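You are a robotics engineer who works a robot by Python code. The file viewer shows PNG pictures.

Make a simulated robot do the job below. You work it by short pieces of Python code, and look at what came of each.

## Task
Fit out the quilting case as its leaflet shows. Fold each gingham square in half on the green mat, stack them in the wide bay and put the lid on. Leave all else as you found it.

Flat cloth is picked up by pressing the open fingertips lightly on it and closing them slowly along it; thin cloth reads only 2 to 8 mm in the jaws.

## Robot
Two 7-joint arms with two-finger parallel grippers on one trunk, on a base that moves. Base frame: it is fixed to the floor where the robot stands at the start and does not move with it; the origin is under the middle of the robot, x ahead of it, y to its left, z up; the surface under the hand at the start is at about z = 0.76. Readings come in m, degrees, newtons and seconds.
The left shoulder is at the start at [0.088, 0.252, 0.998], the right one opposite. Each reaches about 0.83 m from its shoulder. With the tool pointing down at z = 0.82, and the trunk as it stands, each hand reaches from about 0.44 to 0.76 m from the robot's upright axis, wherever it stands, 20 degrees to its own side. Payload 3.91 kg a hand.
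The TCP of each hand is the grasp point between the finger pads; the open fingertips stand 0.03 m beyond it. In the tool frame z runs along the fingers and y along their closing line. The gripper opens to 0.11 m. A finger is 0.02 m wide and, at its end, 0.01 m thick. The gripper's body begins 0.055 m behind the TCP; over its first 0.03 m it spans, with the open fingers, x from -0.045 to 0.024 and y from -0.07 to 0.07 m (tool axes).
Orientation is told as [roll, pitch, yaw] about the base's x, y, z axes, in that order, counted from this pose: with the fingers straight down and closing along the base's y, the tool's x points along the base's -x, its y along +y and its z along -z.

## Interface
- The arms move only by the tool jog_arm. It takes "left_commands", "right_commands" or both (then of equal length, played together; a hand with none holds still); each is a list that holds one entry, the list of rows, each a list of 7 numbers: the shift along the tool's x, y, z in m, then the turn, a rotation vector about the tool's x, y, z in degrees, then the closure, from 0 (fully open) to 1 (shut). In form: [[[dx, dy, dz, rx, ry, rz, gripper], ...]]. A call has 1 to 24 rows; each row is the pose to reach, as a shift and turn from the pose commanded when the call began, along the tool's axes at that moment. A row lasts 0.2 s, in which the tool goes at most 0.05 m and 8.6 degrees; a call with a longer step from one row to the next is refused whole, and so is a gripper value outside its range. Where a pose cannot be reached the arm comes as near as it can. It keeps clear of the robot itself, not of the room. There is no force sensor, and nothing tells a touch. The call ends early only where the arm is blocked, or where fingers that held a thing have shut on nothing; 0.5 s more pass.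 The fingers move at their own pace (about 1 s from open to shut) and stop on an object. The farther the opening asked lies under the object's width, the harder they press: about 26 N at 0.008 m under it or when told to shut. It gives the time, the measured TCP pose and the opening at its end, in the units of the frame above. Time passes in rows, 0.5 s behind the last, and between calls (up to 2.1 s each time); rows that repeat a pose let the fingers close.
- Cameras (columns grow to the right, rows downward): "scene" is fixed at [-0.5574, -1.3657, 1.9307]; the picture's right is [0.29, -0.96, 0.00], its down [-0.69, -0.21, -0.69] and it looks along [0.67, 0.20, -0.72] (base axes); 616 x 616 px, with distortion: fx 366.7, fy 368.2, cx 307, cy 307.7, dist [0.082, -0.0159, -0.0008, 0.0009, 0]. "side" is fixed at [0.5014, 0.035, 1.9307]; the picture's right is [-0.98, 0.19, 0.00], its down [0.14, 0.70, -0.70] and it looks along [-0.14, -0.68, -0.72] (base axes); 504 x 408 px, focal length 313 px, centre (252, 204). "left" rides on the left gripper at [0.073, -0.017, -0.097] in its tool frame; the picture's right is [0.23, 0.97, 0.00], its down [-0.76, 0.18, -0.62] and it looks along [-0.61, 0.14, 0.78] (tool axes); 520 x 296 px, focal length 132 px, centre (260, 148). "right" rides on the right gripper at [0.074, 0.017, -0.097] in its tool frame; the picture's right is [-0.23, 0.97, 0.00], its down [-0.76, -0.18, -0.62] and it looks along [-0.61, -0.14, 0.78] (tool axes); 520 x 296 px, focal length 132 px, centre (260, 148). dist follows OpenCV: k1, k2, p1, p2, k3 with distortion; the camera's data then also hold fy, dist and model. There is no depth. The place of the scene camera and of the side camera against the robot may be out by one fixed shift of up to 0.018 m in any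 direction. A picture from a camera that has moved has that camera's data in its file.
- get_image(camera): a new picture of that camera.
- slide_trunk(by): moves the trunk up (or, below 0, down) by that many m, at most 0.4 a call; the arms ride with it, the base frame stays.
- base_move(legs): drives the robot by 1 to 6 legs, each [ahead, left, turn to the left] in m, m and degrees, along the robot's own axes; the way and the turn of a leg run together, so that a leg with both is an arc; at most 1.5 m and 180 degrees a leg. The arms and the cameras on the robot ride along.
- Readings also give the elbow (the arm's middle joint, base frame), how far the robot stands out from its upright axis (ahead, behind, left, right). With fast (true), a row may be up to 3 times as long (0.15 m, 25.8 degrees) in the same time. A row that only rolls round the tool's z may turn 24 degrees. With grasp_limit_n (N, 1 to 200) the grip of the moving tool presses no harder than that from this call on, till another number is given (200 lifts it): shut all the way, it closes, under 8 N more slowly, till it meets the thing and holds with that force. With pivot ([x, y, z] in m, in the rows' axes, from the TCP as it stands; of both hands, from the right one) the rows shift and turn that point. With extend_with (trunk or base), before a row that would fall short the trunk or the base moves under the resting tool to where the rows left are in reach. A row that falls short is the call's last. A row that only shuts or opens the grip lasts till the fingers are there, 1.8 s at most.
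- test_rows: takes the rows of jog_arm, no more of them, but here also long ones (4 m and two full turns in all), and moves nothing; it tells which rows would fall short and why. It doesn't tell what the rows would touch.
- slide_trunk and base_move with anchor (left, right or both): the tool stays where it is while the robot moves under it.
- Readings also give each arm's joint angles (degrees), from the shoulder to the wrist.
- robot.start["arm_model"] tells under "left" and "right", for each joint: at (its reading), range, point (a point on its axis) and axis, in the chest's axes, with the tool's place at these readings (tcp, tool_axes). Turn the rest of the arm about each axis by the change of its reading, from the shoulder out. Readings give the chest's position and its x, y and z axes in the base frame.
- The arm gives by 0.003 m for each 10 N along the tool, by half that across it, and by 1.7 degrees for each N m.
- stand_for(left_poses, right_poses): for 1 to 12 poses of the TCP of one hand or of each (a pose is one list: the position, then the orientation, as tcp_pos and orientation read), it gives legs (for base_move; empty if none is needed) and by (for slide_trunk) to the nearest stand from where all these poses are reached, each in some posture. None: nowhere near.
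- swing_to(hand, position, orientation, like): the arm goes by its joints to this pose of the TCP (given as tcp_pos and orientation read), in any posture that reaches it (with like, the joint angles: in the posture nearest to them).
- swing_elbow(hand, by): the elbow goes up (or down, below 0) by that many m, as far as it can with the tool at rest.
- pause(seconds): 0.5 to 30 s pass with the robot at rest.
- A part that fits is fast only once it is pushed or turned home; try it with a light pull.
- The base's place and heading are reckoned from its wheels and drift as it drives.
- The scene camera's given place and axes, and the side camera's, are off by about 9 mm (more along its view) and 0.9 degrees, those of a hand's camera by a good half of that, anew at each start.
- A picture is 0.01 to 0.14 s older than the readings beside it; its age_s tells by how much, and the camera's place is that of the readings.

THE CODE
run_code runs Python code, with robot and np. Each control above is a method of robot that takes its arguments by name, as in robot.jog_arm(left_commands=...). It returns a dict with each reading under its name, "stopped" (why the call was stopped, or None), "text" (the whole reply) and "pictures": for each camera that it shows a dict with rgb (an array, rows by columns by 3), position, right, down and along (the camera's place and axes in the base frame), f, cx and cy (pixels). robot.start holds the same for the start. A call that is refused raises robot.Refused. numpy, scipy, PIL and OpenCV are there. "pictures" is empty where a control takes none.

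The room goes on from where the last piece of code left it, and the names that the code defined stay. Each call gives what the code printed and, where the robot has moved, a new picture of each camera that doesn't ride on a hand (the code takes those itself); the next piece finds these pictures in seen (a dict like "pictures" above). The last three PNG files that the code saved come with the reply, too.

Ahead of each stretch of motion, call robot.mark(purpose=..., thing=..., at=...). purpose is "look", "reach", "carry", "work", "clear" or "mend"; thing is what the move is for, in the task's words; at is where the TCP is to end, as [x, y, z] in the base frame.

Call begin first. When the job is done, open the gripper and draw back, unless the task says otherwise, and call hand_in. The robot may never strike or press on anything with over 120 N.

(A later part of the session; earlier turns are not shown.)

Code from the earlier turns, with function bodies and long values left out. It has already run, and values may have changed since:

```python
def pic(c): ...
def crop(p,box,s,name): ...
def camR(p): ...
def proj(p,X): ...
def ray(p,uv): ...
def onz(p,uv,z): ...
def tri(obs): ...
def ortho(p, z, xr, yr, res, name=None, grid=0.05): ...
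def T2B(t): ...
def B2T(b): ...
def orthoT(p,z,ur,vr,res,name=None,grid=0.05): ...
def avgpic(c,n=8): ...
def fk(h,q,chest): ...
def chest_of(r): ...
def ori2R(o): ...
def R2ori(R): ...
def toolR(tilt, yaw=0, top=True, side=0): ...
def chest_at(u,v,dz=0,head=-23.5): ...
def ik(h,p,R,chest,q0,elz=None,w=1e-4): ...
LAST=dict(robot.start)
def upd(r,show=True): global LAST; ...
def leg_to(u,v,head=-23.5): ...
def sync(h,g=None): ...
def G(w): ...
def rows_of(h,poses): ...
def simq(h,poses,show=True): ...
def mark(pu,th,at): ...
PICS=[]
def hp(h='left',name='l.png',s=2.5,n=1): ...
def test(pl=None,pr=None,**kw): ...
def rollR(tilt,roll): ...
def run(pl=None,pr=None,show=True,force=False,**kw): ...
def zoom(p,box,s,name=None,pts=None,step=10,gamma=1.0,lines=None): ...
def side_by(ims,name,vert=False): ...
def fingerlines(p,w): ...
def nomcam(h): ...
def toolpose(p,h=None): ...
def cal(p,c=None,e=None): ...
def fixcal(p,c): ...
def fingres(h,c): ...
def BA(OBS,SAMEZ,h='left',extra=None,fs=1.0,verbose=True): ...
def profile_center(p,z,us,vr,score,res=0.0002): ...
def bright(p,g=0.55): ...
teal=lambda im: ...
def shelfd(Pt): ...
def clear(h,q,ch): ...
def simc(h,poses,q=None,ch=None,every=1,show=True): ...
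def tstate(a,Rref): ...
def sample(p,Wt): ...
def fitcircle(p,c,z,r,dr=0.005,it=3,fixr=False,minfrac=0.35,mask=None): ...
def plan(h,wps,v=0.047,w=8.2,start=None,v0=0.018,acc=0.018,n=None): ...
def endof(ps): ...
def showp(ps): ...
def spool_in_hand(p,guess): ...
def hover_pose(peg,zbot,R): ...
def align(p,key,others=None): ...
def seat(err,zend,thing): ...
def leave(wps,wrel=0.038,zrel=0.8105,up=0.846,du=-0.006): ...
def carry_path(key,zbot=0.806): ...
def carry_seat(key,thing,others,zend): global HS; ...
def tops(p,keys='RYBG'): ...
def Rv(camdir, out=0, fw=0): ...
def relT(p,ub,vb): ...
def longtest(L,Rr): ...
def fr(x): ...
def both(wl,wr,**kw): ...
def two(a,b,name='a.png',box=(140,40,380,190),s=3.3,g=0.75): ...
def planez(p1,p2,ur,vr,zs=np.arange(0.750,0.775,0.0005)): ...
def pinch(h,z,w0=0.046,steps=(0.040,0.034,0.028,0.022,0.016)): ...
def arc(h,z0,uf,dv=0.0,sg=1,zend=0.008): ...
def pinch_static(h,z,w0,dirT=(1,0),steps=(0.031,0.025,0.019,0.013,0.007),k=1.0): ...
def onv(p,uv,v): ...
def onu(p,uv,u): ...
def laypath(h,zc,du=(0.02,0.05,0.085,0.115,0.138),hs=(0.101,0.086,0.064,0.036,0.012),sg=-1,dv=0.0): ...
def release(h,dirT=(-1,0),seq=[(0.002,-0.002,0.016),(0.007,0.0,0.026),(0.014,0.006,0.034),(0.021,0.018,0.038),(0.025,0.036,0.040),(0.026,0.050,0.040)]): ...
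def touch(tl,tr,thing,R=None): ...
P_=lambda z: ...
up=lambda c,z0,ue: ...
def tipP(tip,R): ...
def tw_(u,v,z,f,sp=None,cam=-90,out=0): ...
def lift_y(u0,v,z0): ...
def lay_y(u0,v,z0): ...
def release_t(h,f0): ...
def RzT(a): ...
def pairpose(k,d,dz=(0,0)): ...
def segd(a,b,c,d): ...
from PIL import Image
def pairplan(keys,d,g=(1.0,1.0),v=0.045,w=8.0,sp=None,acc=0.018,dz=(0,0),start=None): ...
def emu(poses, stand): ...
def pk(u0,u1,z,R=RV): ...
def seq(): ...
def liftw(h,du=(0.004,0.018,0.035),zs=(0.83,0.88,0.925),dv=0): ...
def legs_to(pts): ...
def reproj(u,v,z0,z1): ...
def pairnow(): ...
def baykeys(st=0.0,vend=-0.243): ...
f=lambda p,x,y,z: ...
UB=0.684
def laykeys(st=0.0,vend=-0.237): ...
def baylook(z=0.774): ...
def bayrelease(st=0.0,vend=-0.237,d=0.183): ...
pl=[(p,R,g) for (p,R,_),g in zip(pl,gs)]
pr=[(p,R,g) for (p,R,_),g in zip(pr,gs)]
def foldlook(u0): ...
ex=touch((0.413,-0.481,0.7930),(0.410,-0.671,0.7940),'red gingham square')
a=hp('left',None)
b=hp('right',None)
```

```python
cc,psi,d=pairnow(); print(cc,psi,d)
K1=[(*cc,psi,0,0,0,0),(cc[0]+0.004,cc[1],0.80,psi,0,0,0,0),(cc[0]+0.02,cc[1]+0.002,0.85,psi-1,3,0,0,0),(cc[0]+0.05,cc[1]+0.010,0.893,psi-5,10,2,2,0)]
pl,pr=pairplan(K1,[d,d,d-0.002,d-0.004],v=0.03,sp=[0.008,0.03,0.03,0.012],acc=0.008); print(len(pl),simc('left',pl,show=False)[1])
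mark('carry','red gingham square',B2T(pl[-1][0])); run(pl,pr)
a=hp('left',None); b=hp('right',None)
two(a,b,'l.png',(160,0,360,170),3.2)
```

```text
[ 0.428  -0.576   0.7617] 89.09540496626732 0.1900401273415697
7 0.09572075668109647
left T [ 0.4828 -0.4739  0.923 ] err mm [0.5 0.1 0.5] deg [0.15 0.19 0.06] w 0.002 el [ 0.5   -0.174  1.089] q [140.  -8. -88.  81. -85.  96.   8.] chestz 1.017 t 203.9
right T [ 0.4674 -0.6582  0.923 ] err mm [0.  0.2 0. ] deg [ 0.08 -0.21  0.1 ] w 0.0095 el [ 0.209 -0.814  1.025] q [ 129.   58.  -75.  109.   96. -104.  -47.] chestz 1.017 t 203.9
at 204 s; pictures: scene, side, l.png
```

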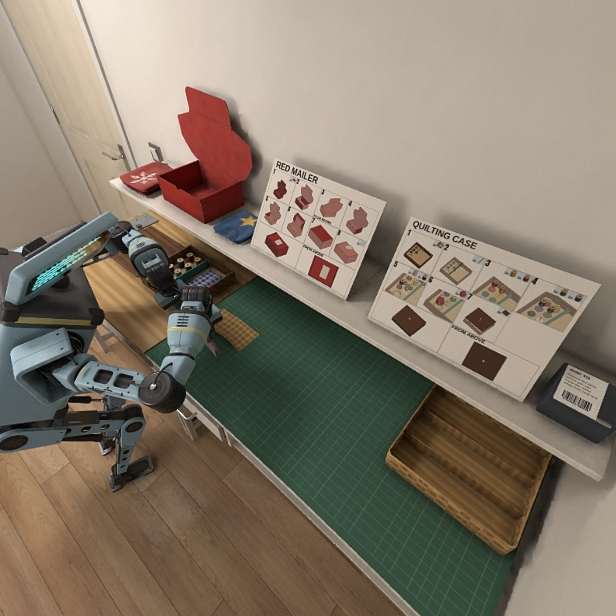

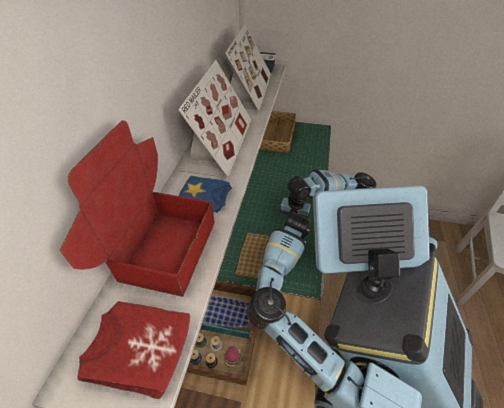

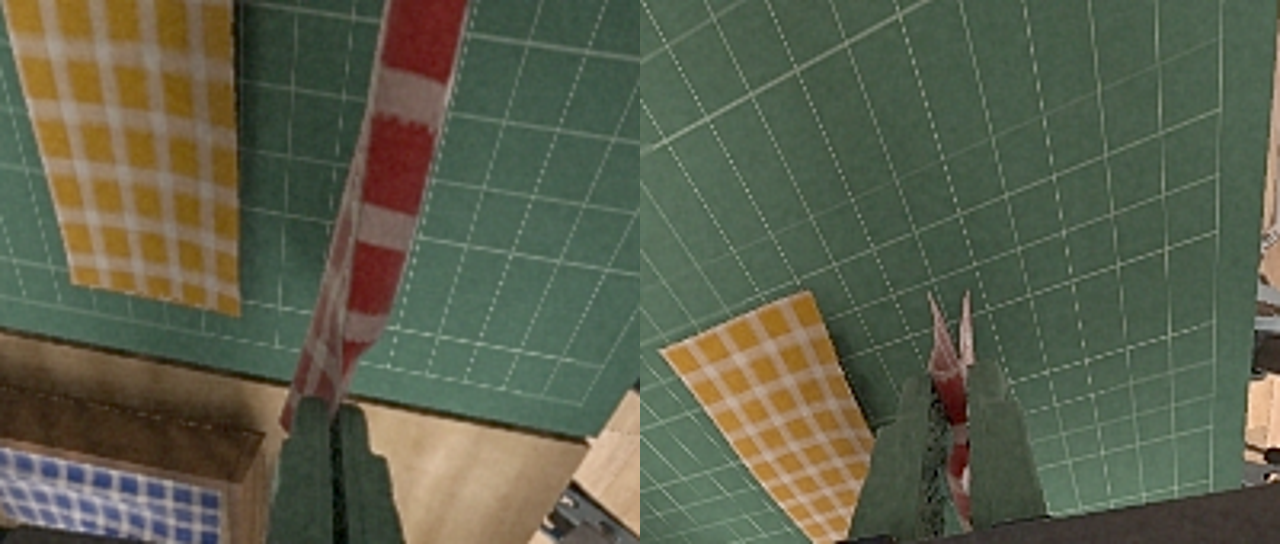

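```python
dd=d-0.005
def overkeys(st): return [(0.57,-0.512,0.922,54,40,8,5,3),(0.652,-0.455,0.932,20,64,9,3,8),(0.680,-0.39,0.935,4,63,9,3,9),(UB,-0.345,0.927,0.8,60,9,3,9),(UB,-0.334,0.892+st,0.8,50+st*300,9,3,9)]
st=0.008
K2=[K1[-1]]+overkeys(st)
pl,pr=pairplan(K2,[d-0.004]+[dd]*5,v=0.045,sp=[0.014,0.045,0.04,0.03,0.018,0.008],acc=0.01); print(len(pl))
print(simc('left',pl,every=2)[1],simc('right',pr,show=False)[1]); print(test(pl,pr))
```

```text
19
[ 0.506 -0.465  0.929] [142.  -6. -89.  84. -89.  95.   3.] e0.0000 el [ 0.503 -0.162  1.099] wr [ 0.452 -0.466  1.111] clear 0.092
[ 0.548 -0.45   0.938] [144.  -1. -93.  90. -98.  91.  -5.] e0.0000 el [ 0.512 -0.133  1.111] wr [ 0.462 -0.437  1.107] clear 0.083
[ 0.595 -0.433  0.944] [ 144.    8.  -96.   97. -110.   81.  -13.] e0.0000 el [ 0.526 -0.086  1.111] wr [ 0.485 -0.392  1.093] clear 0.069
[ 0.64  -0.42   0.945] [ 142.   17.  -98.  102. -123.   68.  -20.] e0.0000 el [ 0.538 -0.034  1.095] wr [ 0.521 -0.342  1.071] clear 0.052
[ 0.682 -0.412  0.944] [ 137.   25.  -98.  102. -133.   49.  -27.] e0.0000 el [0.544 0.012 1.066] wr [ 0.569 -0.295  1.042] clear 0.035
[ 0.727 -0.399  0.945] [ 139.   30. -105.   93. -118.   23.  -51.] e0.0000 el [0.54  0.038 1.067] wr [ 0.642 -0.251  1.027] clear 0.004
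[ 0.762 -0.368  0.948] [ 123.   32.  -82.   79.  -74.   35. -116.] e0.0000 el [0.543 0.05  0.998] wr [ 0.715 -0.204  1.032] clear 0.010
[ 0.771 -0.326  0.945] [ 121.   35.  -76.   76.  -66.   44. -130.] e0.0000 el [0.539 0.068 0.988] wr [ 0.738 -0.163  1.035] clear 0.010
[ 0.771 -0.309  0.925] [ 122.   36.  -79.   76.  -68.   48. -129.] e0.0000 el [0.538 0.073 0.994] wr [ 0.74  -0.157  1.034] clear 0.010
[ 0.771 -0.309  0.918] [ 123.   36.  -80.   75.  -69.   49. -128.] e0.0000 el [0.538 0.07  0.997] wr [ 0.74  -0.161  1.033] clear 0.010
0.004490510420514279 0.03805669420948315
every row is in reach
at 205 s; pictures: scene, side
```

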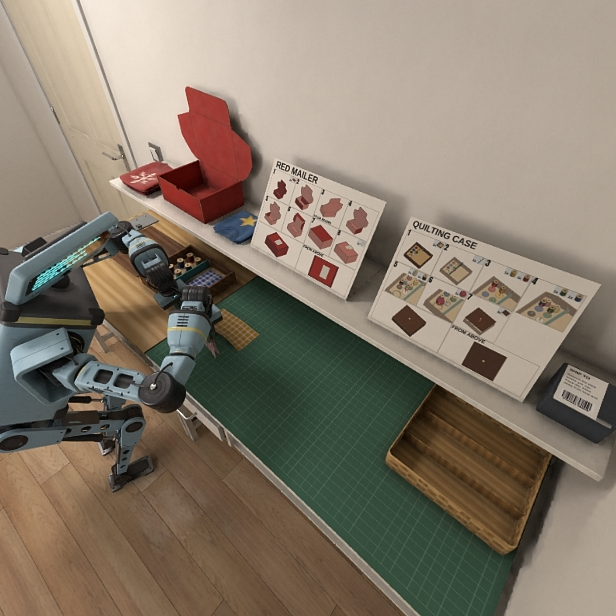

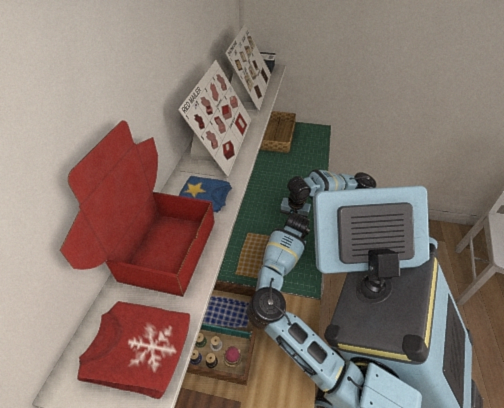

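```python
def overkeys(st,f=(8,9,9,9,9),l=(40,64,63,60)): return [(0.57,-0.505,0.912,52,l[0],f[0],5,3),(0.652,-0.452,0.928,19,l[1],f[1],3,8),(0.680,-0.39,0.934,4,l[2],f[2],3,9),(UB,-0.345,0.927,0.8,l[3],f[3],3,9),(UB,-0.334,0.892+st,0.8,50+st*300,f[4],3,9)]
def trial(K,ds,sp):
    pl,pr=pairplan(K,ds,v=0.045,sp=sp,acc=0.01); q=np.array(LAST['left_joint angles']); ch=chest_of(LAST); Q=[q]; C=[]
    for p,R,g in pl:
        q,e=ik('left',p,R,ch,q,w=1e-3); Q.append(q); C.append(clear('left',q,ch))
    Q=np.array(Q); print(len(pl),'min j6 %.0f'%Q[:,5].min(),'max step',np.abs(np.diff(Q,axis=0)).max(0).round(0),'clear %.3f'%min(C)); return pl,pr
for f,l in [((8,9,9,9,9),(40,64,63,60)),((4,0,0,3,7),(40,64,63,60)),((0,-6,-4,2,7),(40,64,63,60)),((12,16,14,10,9),(40,62,62,60)),((4,0,0,3,7),(46,62,61,59))]:
    trial([K1[-1]]+overkeys(st,f,l),[d-0.004]+[dd]*5,[0.014,0.045,0.032,0.028,0.018,0.008])
```

```text
19 min j6 21 max step [ 8.  5. 12.  7. 28. 13. 39.] clear 0.006
20 min j6 26 max step [ 7.  5. 10.  9. 19. 12. 28.] clear 0.008
20 min j6 31 max step [ 7.  5.  9. 10. 19. 11. 29.] clear 0.008
19 min j6 20 max step [ 9.  5. 14.  6. 25. 12. 33.] clear -0.006
20 min j6 25 max step [ 7.  5. 10.  9. 20. 12. 28.] clear 0.004
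at 205 s; pictures: none, as the robot has not moved
```

```python
K2=[K1[-1]]+overkeys(st,(2,-3,-2,2,7),(40,64,63,60))
pl,pr=trial(K2,[d-0.004]+[dd]*5,[0.014,0.04,0.028,0.026,0.018,0.008])
mark('carry','red gingham square',B2T(pl[-1][0])); run(pl,pr)
print(clear('left',np.array(LAST['left_joint angles']),chest_of(LAST)))
Pl=cal(hp('left','l.png',n=2)); Pr=cal(hp('right',None,n=3)); crop(Pr,(190,50,350,170),8,'r.png')
```

```text
21 min j6 27 max step [ 6.  5.  9.  9. 17. 11. 26.] clear 0.008
left T [ 0.7721 -0.3088  0.9185] err mm [-0.4  0.3  0.3] deg [ 0.11 -0.02 -0.05] w 0.0022 el [0.54  0.066 0.996] q [ 123.   35.  -80.   73.  -67.   52. -131.] chestz 1.0172 t 209.2
right T [ 0.5872 -0.3337  0.9298] err mm [0.4 0.1 0.2] deg [0.13 0.09 0.15] w 0.009 el [ 0.404 -0.587  1.064] q [135.   4. -82.  84.  89. -98.  63.] chestz 1.0172 t 209.2
0.009369241363957392
at 209 s; pictures: scene, side, l.png, r.png
```

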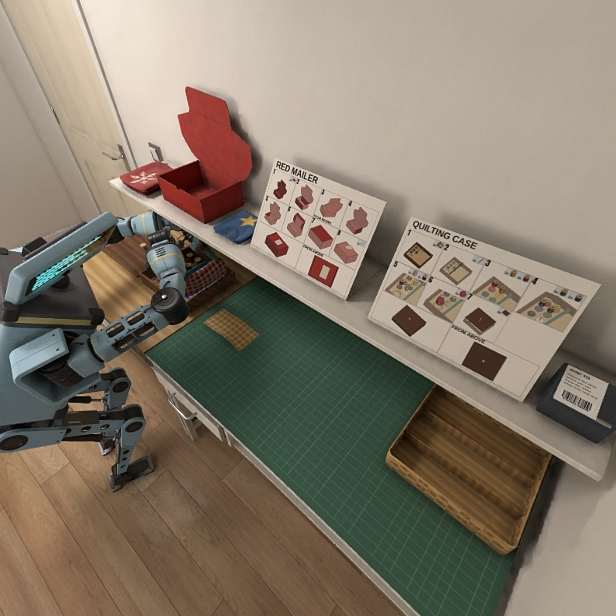

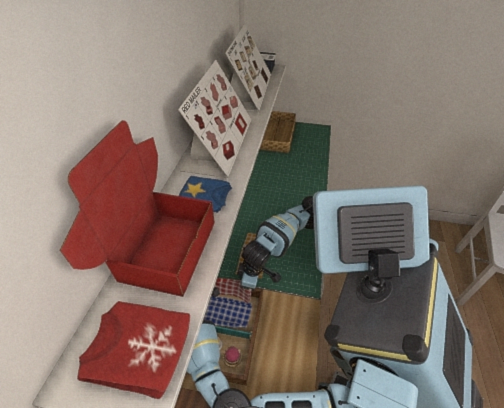

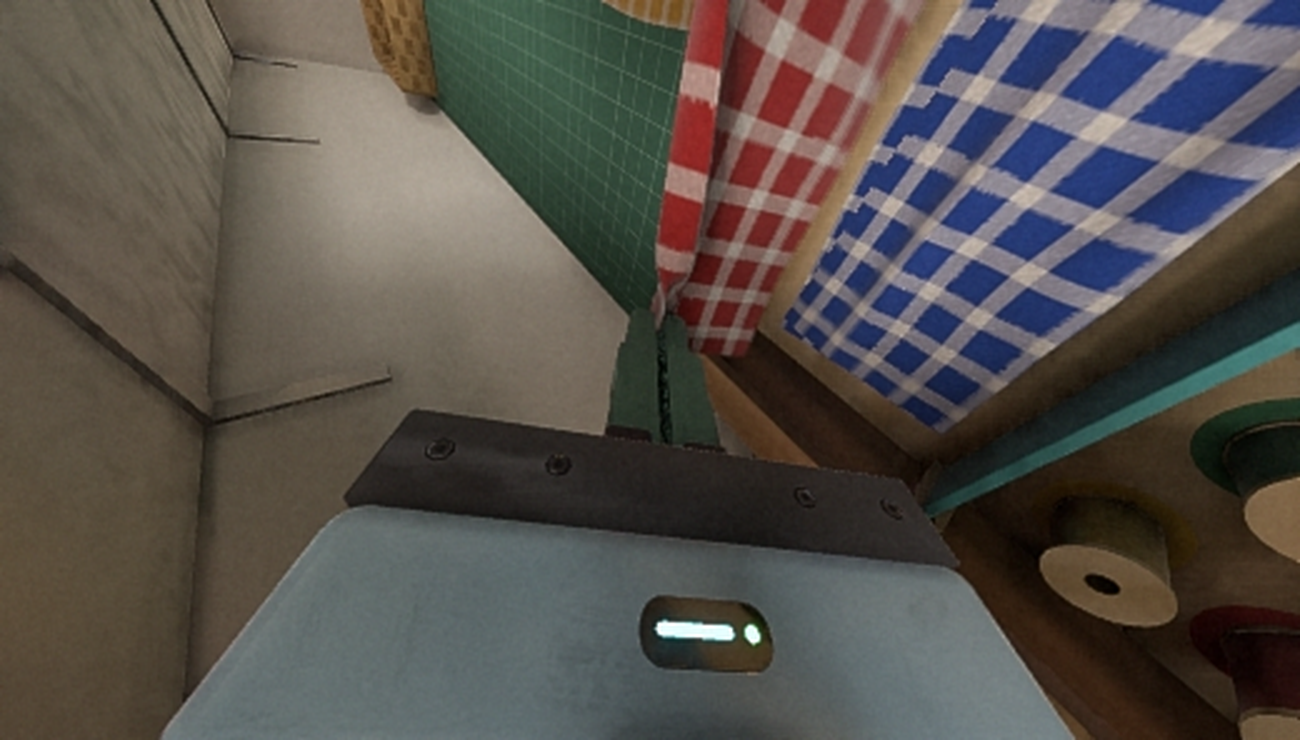

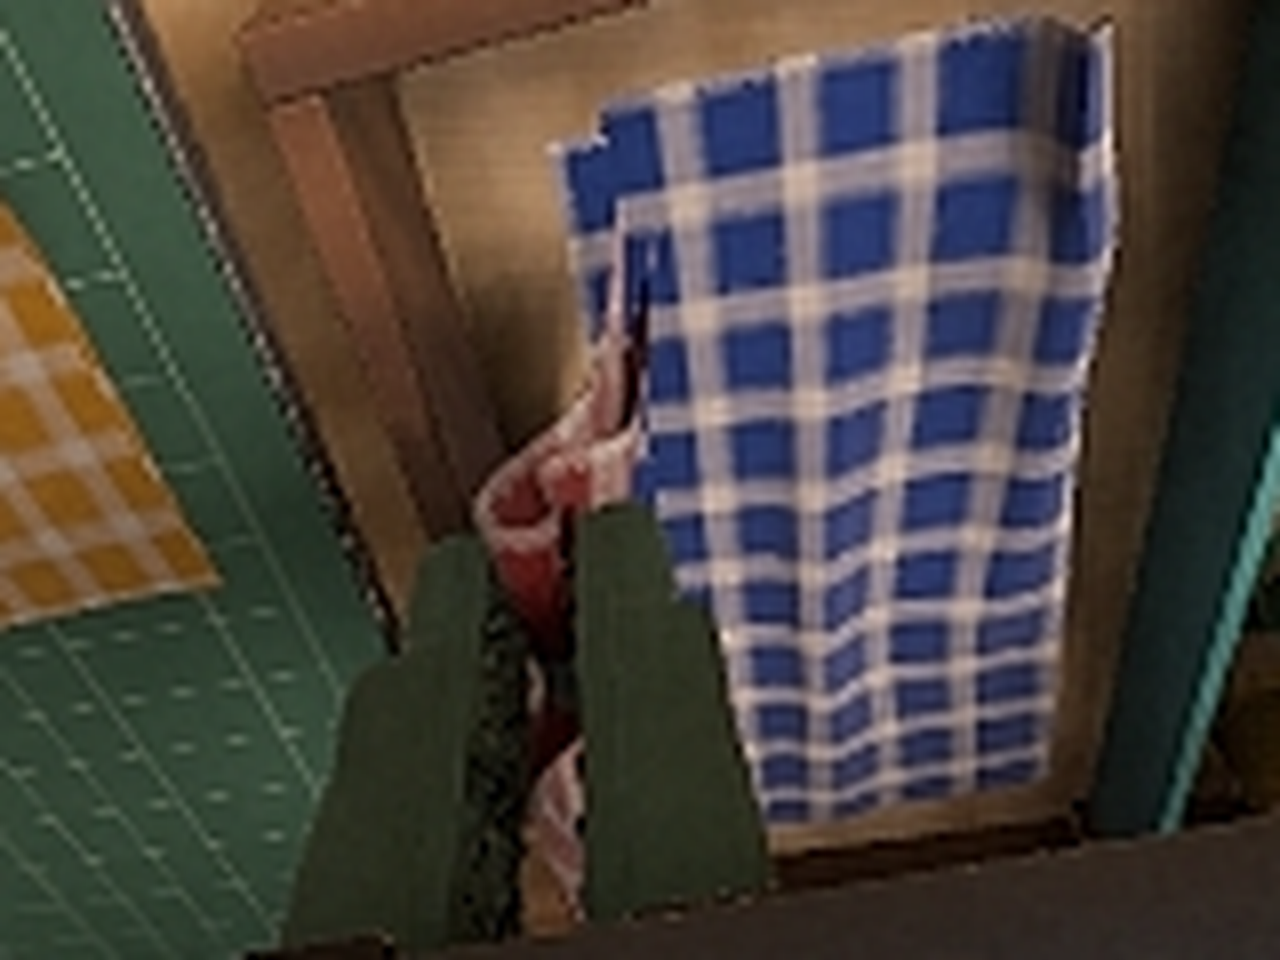

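```python
for px in [(268,75),(272,79.4)]:
    print([B2T(onz(Pr,px,z)).round(3) for z in (0.79,0.80,0.81,0.82)])
for px in [(745/2.5,356/2.5),(790/2.5,265/2.5),(845/2.5,150/2.5),(920/2.5,2/2.5)]:
    print([B2T(onz(Pl,px,z)).round(3) for z in (0.79,0.80,0.81)])
crop(Pr,(240,60,300,130),16,'r.png')
```

```text
[array([ 0.585, -0.322,  0.79 ]), array([ 0.581, -0.322,  0.8  ]), array([ 0.578, -0.321,  0.81 ]), array([ 0.574, -0.321,  0.82 ])]
[array([ 0.592, -0.317,  0.79 ]), array([ 0.589, -0.317,  0.8  ]), array([ 0.585, -0.317,  0.81 ]), array([ 0.581, -0.316,  0.82 ])]
[array([ 0.838, -0.334,  0.79 ]), array([ 0.83, -0.33,  0.8 ]), array([ 0.822, -0.326,  0.81 ])]
[array([ 0.763, -0.34 ,  0.79 ]), array([ 0.759, -0.335,  0.8  ]), array([ 0.755, -0.331,  0.81 ])]
[array([ 0.703, -0.346,  0.79 ]), array([ 0.702, -0.341,  0.8  ]), array([ 0.701, -0.336,  0.81 ])]
[array([ 0.652, -0.349,  0.79 ]), array([ 0.654, -0.344,  0.8  ]), array([ 0.656, -0.339,  0.81 ])]
at 209 s; pictures: r.png
```

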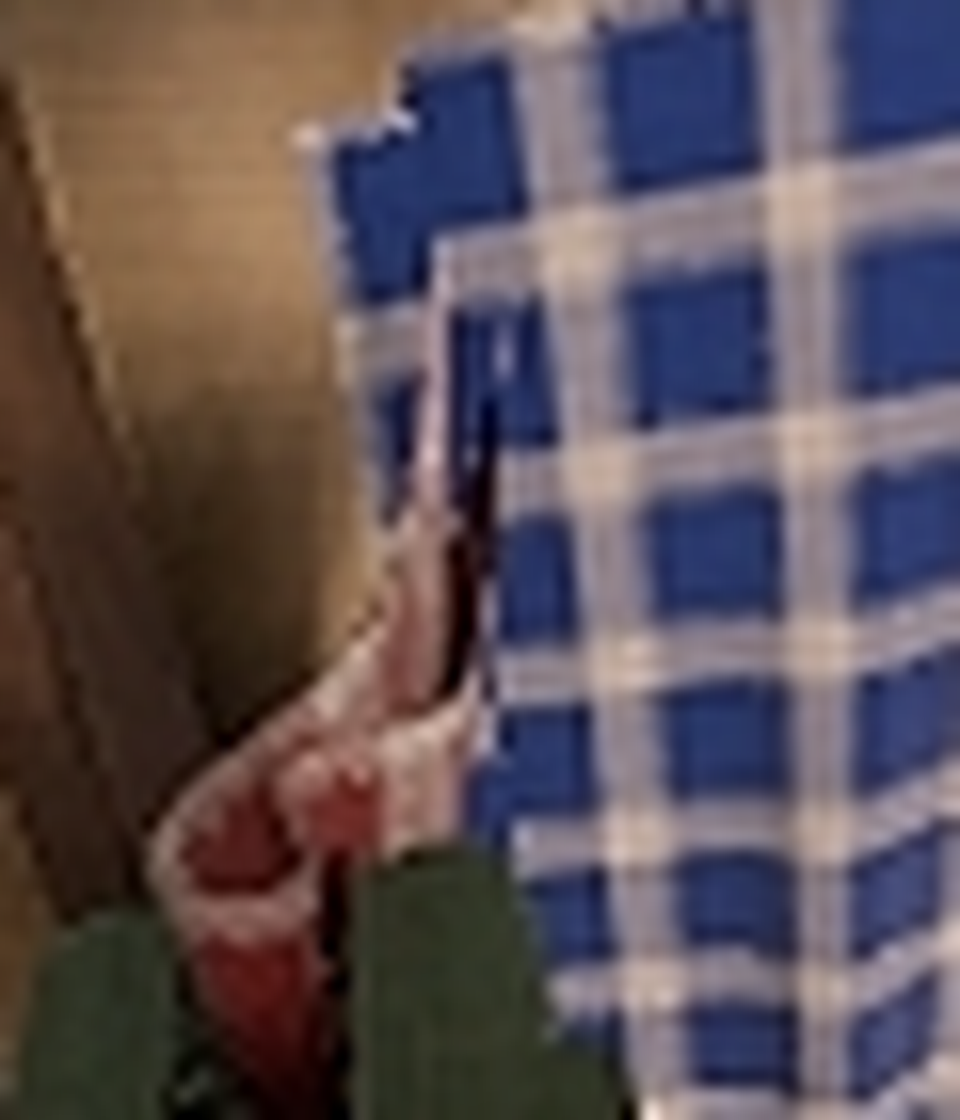

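```python
K3=[K2[-1],(0.681,-0.339,0.886,0.8,49,5,20,6)]
pl,pr=pairplan(K3,[dd,0.1885],v=0.03,w=6,sp=[0.01,0.01],acc=0.008); print(len(pl),simc('left',pl,show=False)[1])
mark('carry','red gingham square',B2T(pl[-1][0])); run(pl,pr)
Pl=cal(hp('left','l.png',n=2)); Pr=cal(hp('right',None,n=3)); crop(Pr,(200,50,360,170),8,'r.png')
```

```text
5 0.010183135854884007
left T [ 0.772  -0.3156  0.9051] err mm [-0.3 -0.5 -0.5] deg [-0.09 -0.03  0.02] w 0.0022 el [0.543 0.051 0.997] q [ 123.   32.  -81.   70.  -67.   55. -132.] chestz 1.0171 t 210.9
right T [ 0.5839 -0.3299  0.9147] err mm [0.4 0.2 0.7] deg [ 0.11 -0.16 -0.05] w 0.009 el [ 0.407 -0.532  1.092] q [ 141.   -5.  -94.   76.   92. -104.   62.] chestz 1.0171 t 210.9
at 211 s; pictures: scene, side, l.png, r.png
```

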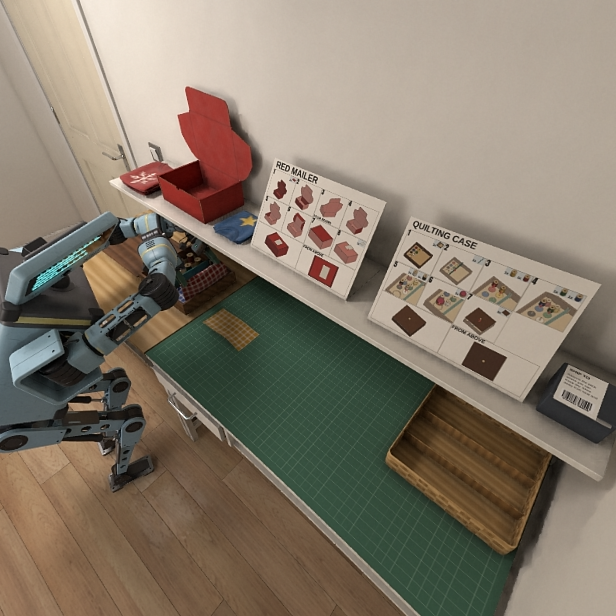

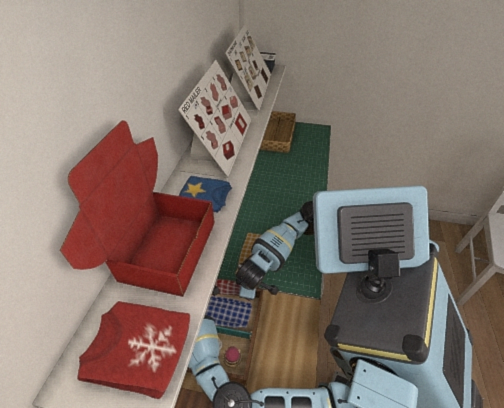

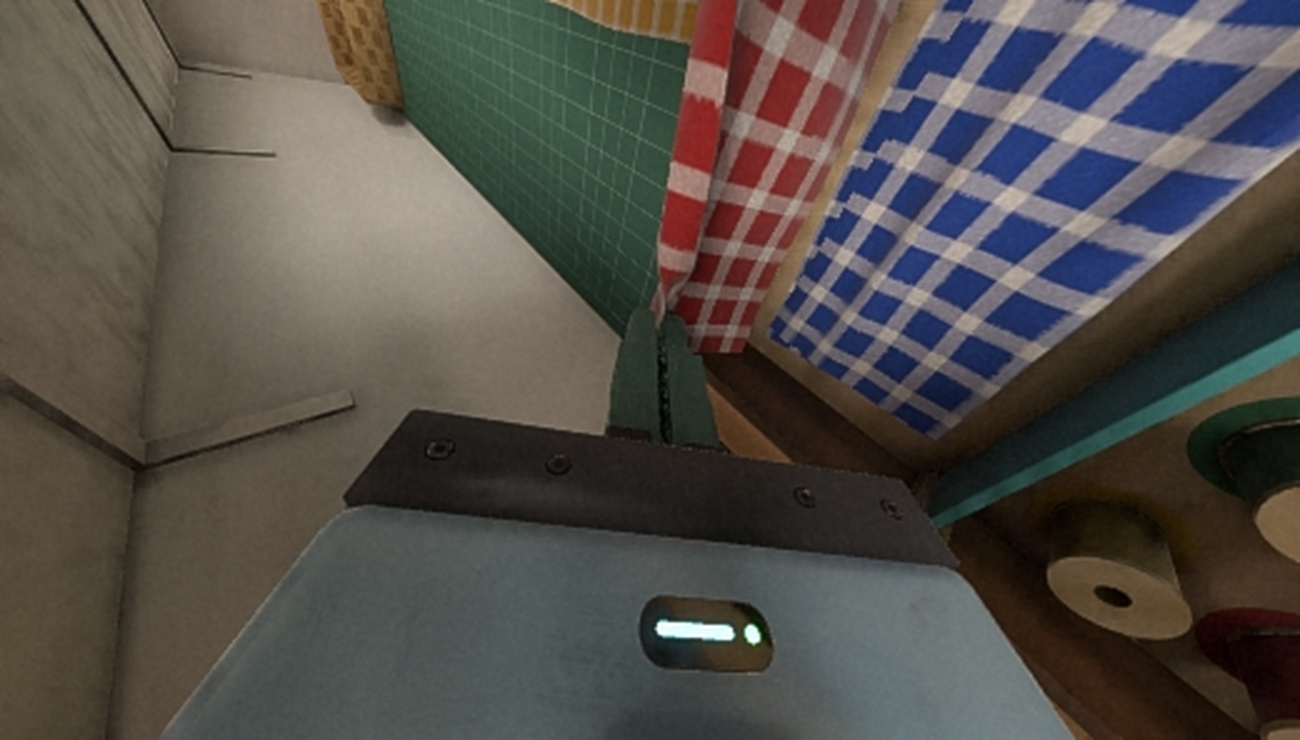

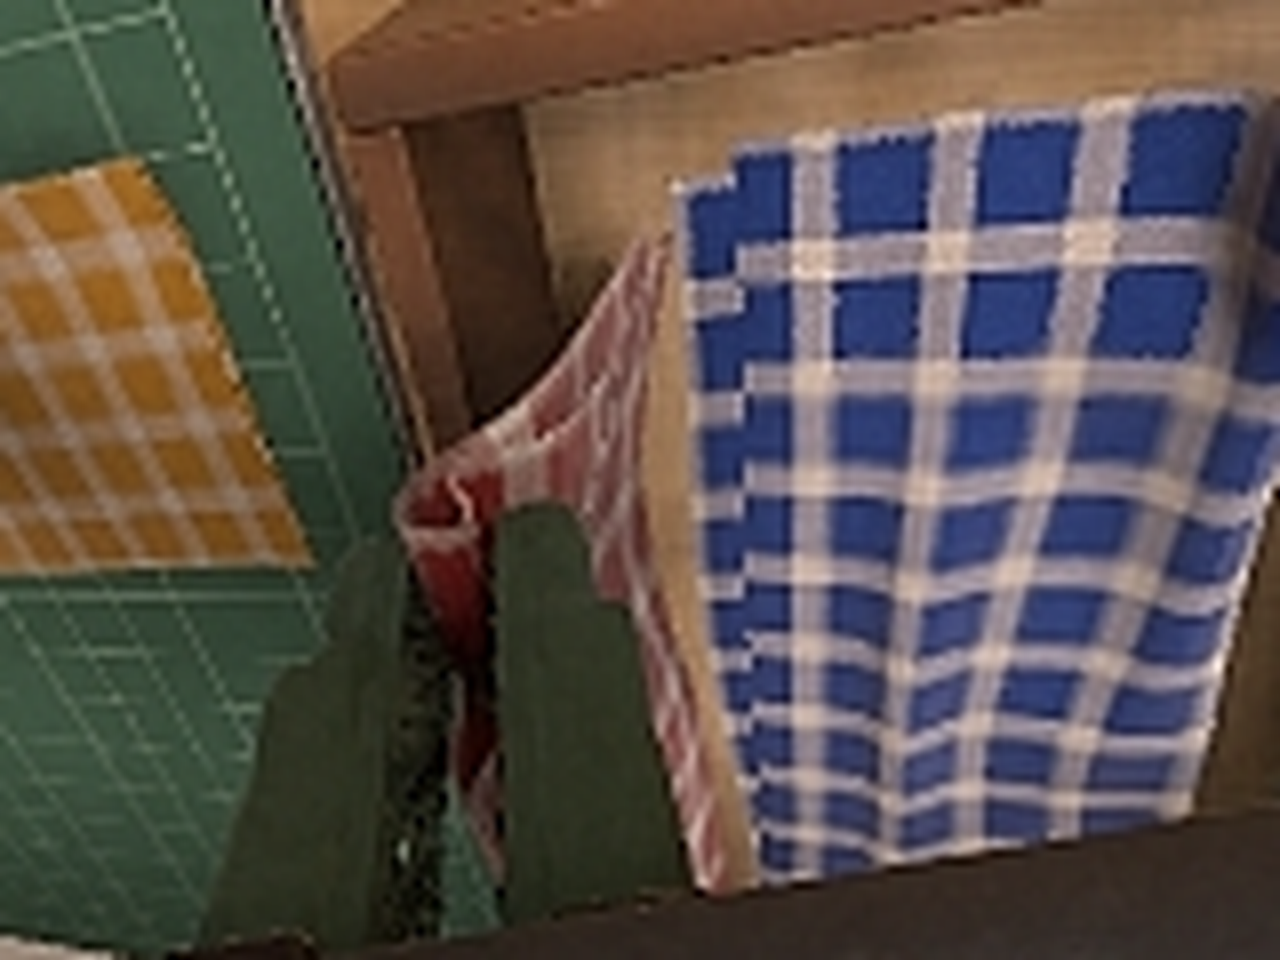

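```python
U2=0.681
KD=[K3[-1],(U2,-0.324,0.877,0.8,45,5,19,6),(U2,-0.301,0.863,0.8,39,5,16,6),(U2,-0.278,0.843,0.8,31,5,11,5),(U2,-0.255,0.818,0.8,19,4,5,4),(U2,-0.236,0.795,0.8,7,4,0,4)]
pl,pr=pairplan(KD,0.1885,v=0.028,w=6,sp=[0.012,0.018,0.02,0.022,0.02,0.006],acc=0.006); print(len(pl),simc('left',pl,show=False)[1])
mark('carry','red gingham square',B2T(pl[-1][0])); run(pl,pr)
Pl,Pr=baylook(0.780); crop(Pr,(160,70,310,190),8,'r.png')
```

```text
10 0.005961097759516976
left T [ 0.7727 -0.2316  0.8247] err mm [-0.4 -0.5 -0. ] deg [ 0.12 -0.03  0.02] w 0.002 el [0.548 0.016 1.027] q [ 130.   26.  -98.   64.  -82.   79. -127.] chestz 1.0162 t 213.7
right T [ 0.5849 -0.2368  0.8255] err mm [0.3 0.5 0.6] deg [-0.2  -0.1  -0.01] w 0.009 el [ 0.419 -0.505  1.024] q [129. -10. -93.  71.  91. -86.  65.] chestz 1.0162 t 213.7
at 214 s; pictures: scene, side, l.png, r.png
```

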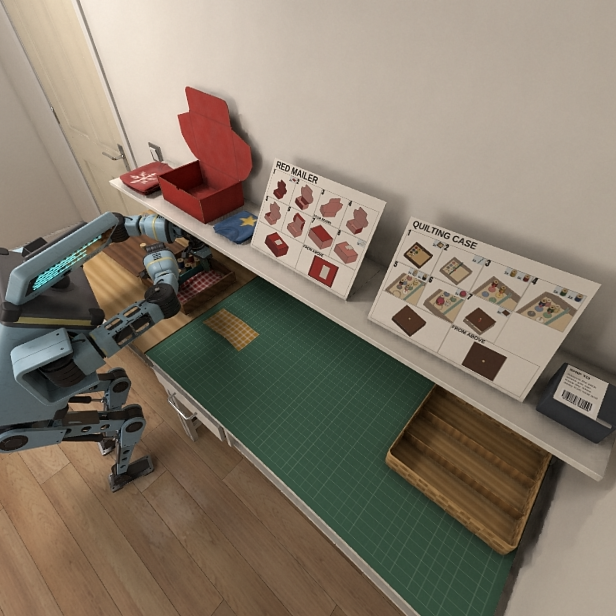

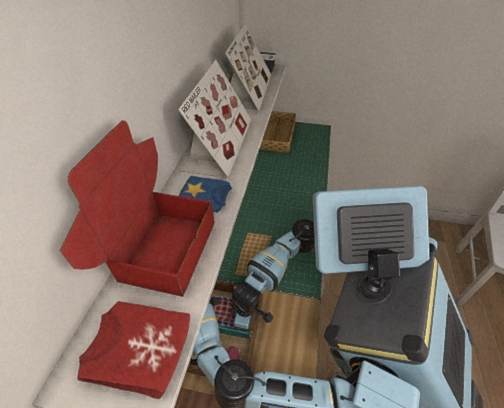

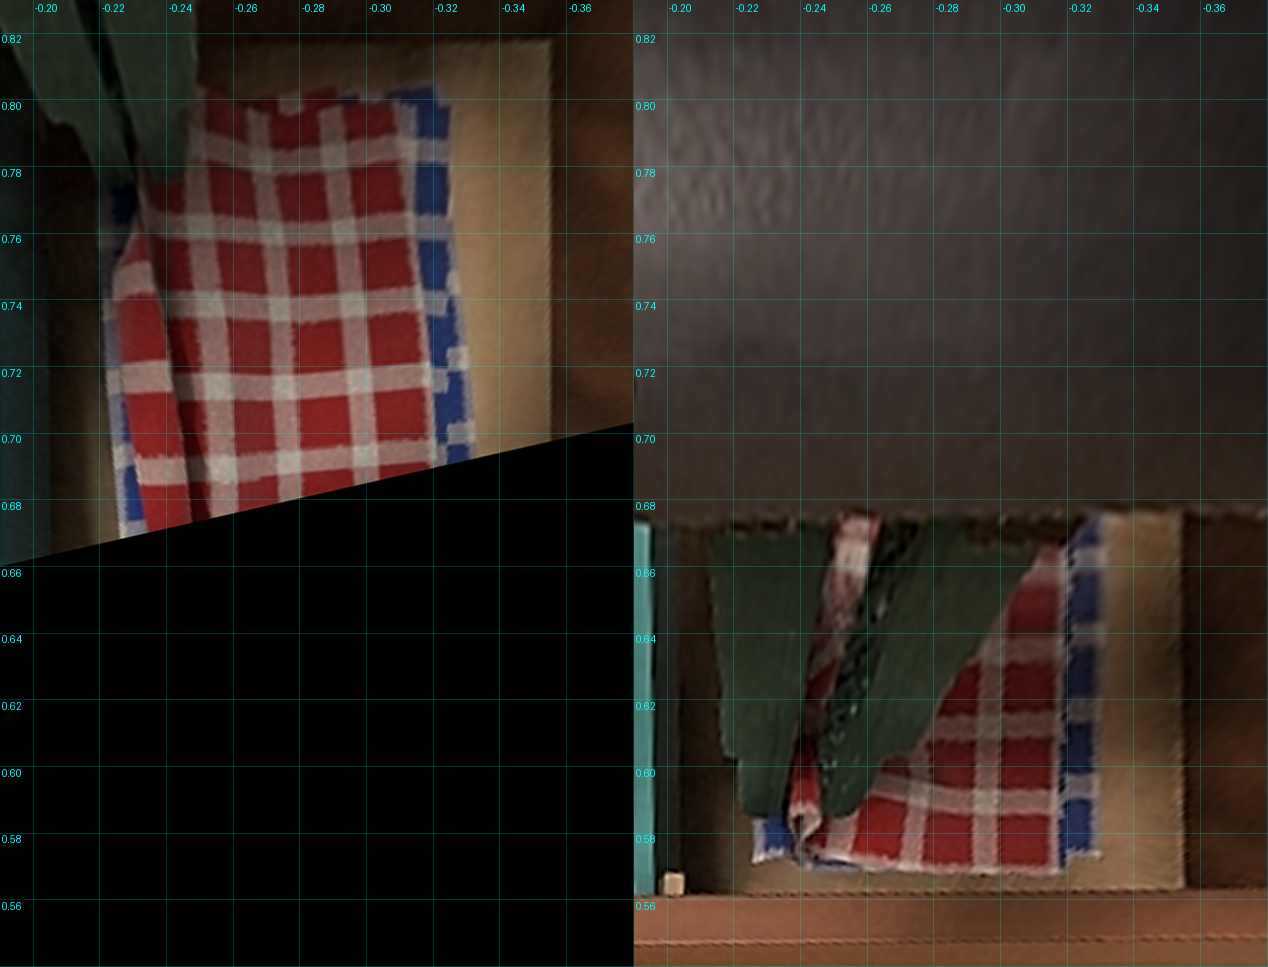

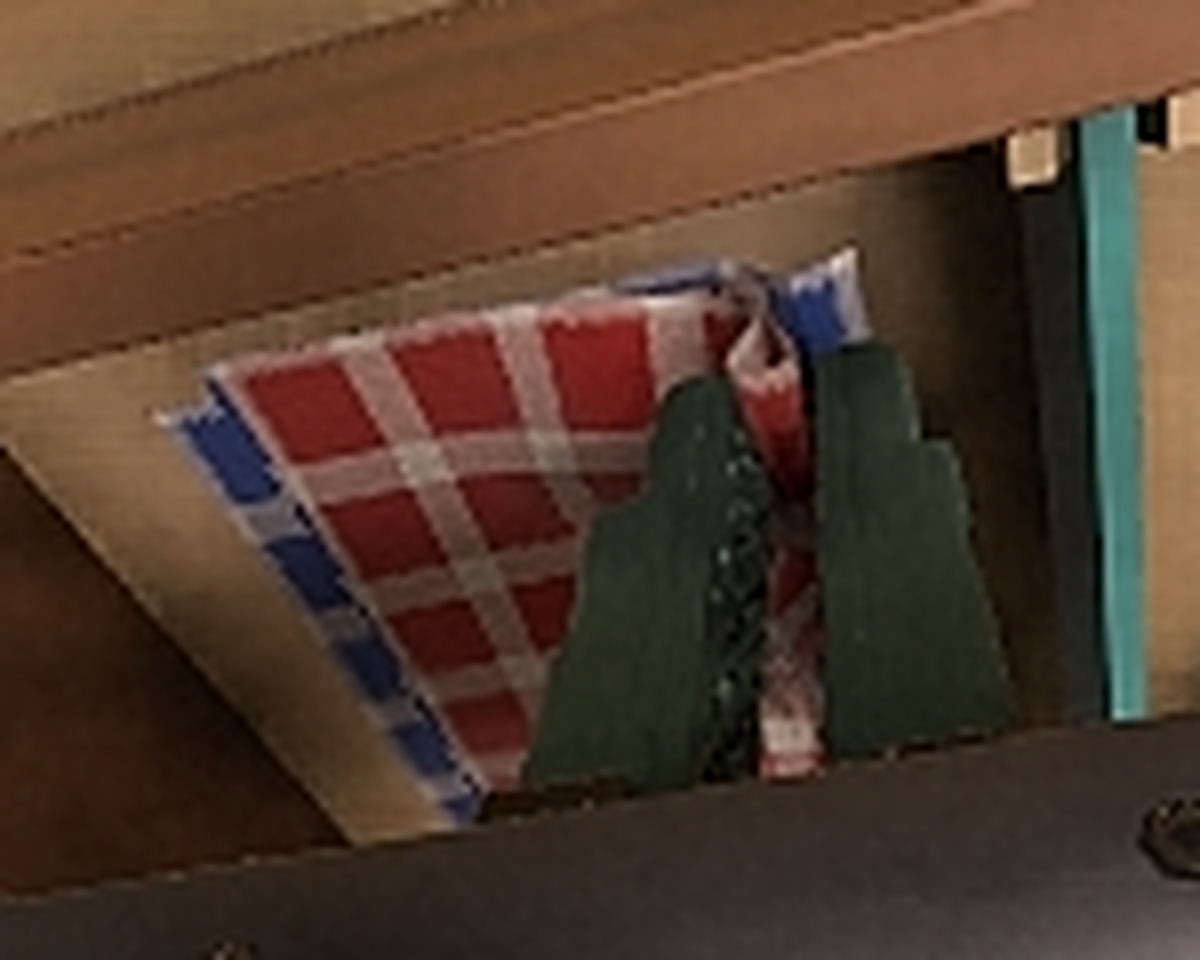

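```python
Pl=cal(hp('left',None,n=8))
Pb=dict(Pl); Pb['rgb']=np.clip(Pl['rgb'].astype(float)*1.9,0,255).astype(np.uint8)
crop(Pb,(180,90,280,160),13,'c.png'); crop(Pb,(140,0,330,160),7,'l.png')
Pr=cal(hp('right',None,n=8)); crop(Pr,(175,95,275,150),13,'r.png')
```

```text
at 214 s; pictures: c.png, l.png, r.png
```

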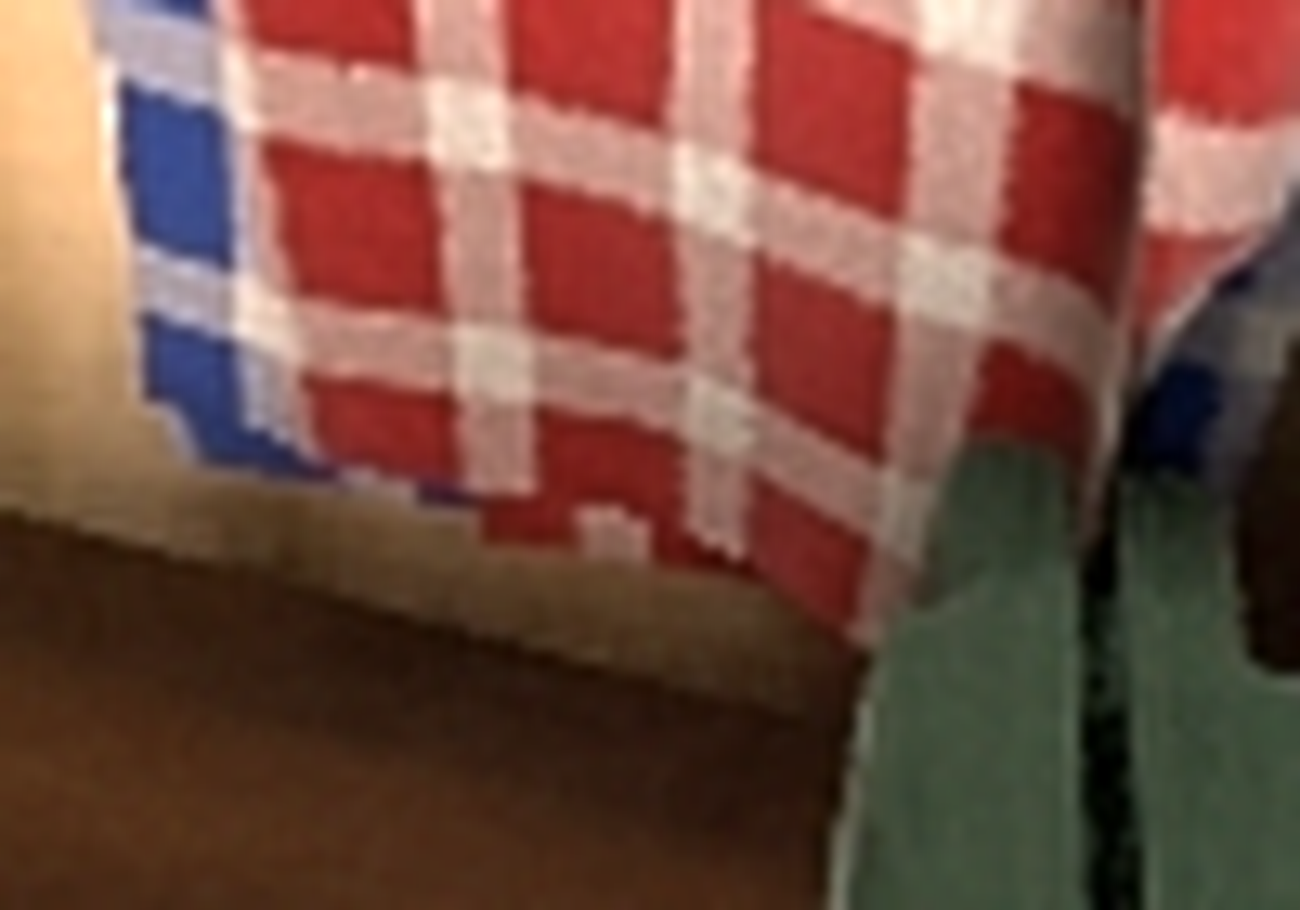

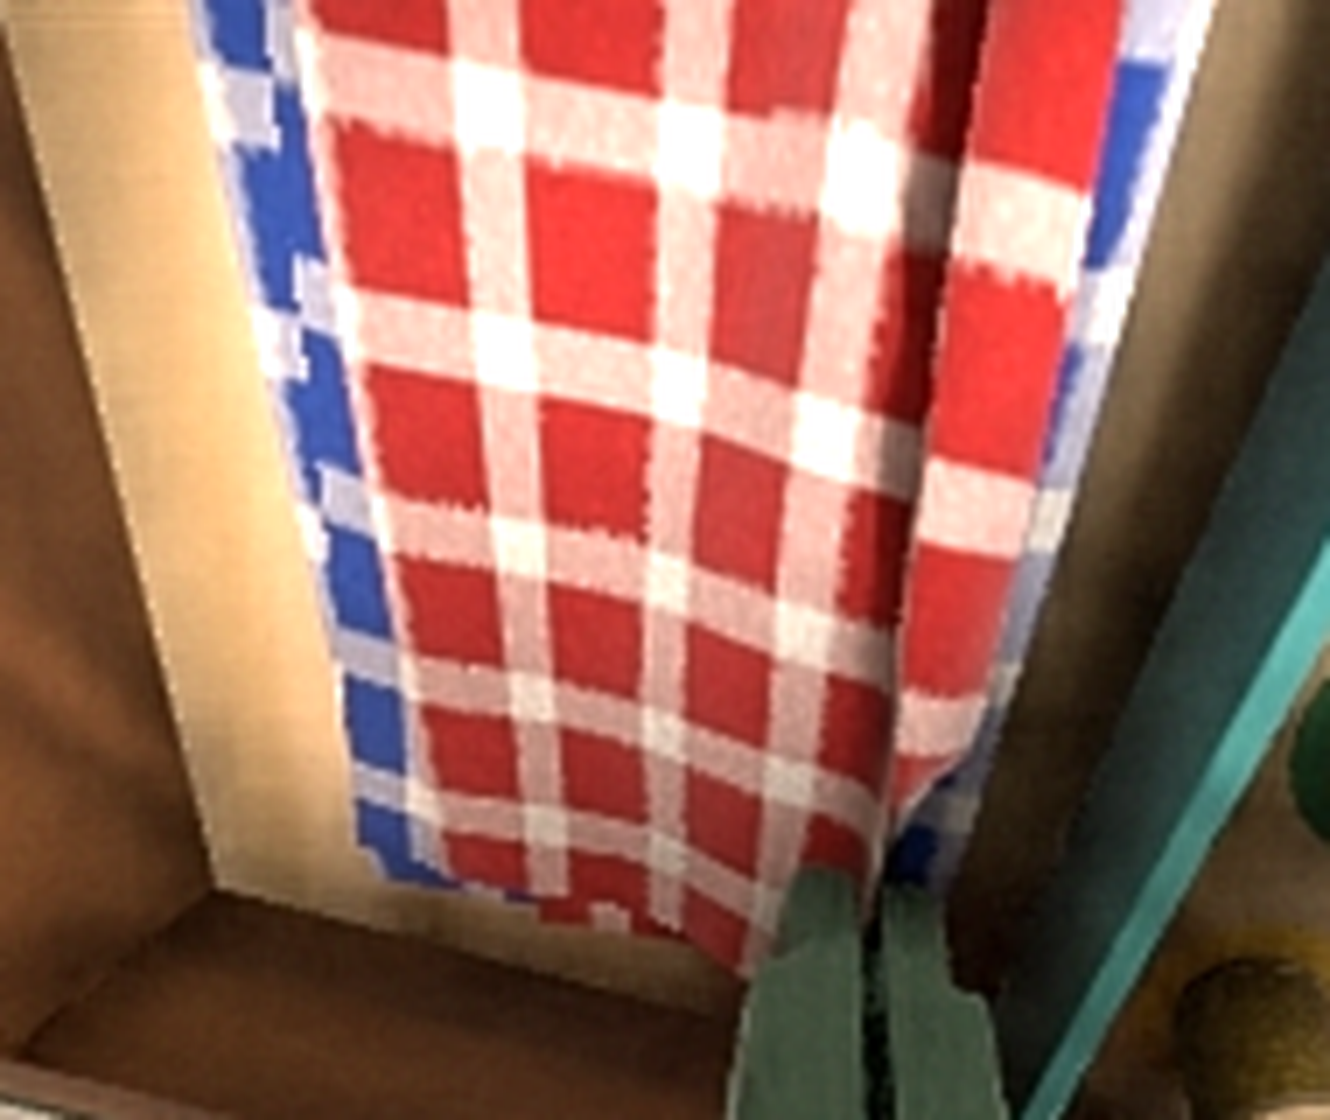

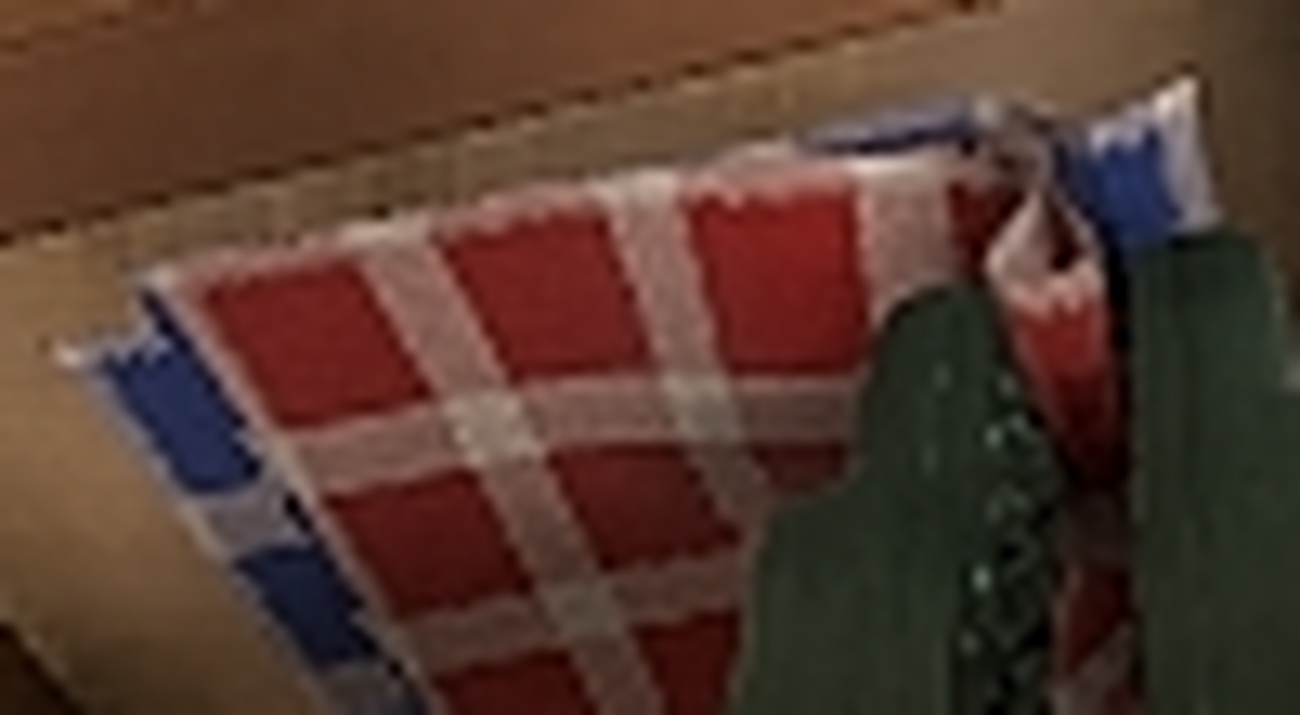

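```python
for i,p in enumerate(PICS[-12:]): print(len(PICS)-12+i,p['h'],B2T(p['tp']).round(3),p['w'])
Ls=[p for p in PICS[-12:] if p['h']=='left']
def br(p,k=1.6):
    q=dict(p); q['rgb']=np.clip(p['rgb'].astype(float)*k,0,255).astype(np.uint8); return q
A=[p for p in Ls if abs(B2T(p['tp'])[2]-0.9185)<0.002][0]; B=[p for p in Ls if abs(B2T(p['tp'])[2]-0.9051)<0.002][0]
crop(br(A,1.3),(250,0,390,155),7,'l.png'); crop(br(B,1.3),(250,0,390,155),7,'r.png')
```

```text
112 left [ 0.428 -0.481  0.793] 0.0022
113 right [ 0.426 -0.67   0.795] 0.0099
114 left [ 0.483 -0.474  0.923] 0.002
115 right [ 0.467 -0.658  0.923] 0.0095
116 left [ 0.772 -0.309  0.918] 0.0022
117 right [ 0.587 -0.334  0.93 ] 0.009
118 left [ 0.772 -0.316  0.905] 0.0022
119 right [ 0.584 -0.33   0.915] 0.009
120 left [ 0.773 -0.232  0.825] 0.002
121 right [ 0.585 -0.237  0.826] 0.009
122 left [ 0.773 -0.232  0.825] 0.002
123 right [ 0.585 -0.237  0.826] 0.009
at 214 s; pictures: l.png, r.png
```

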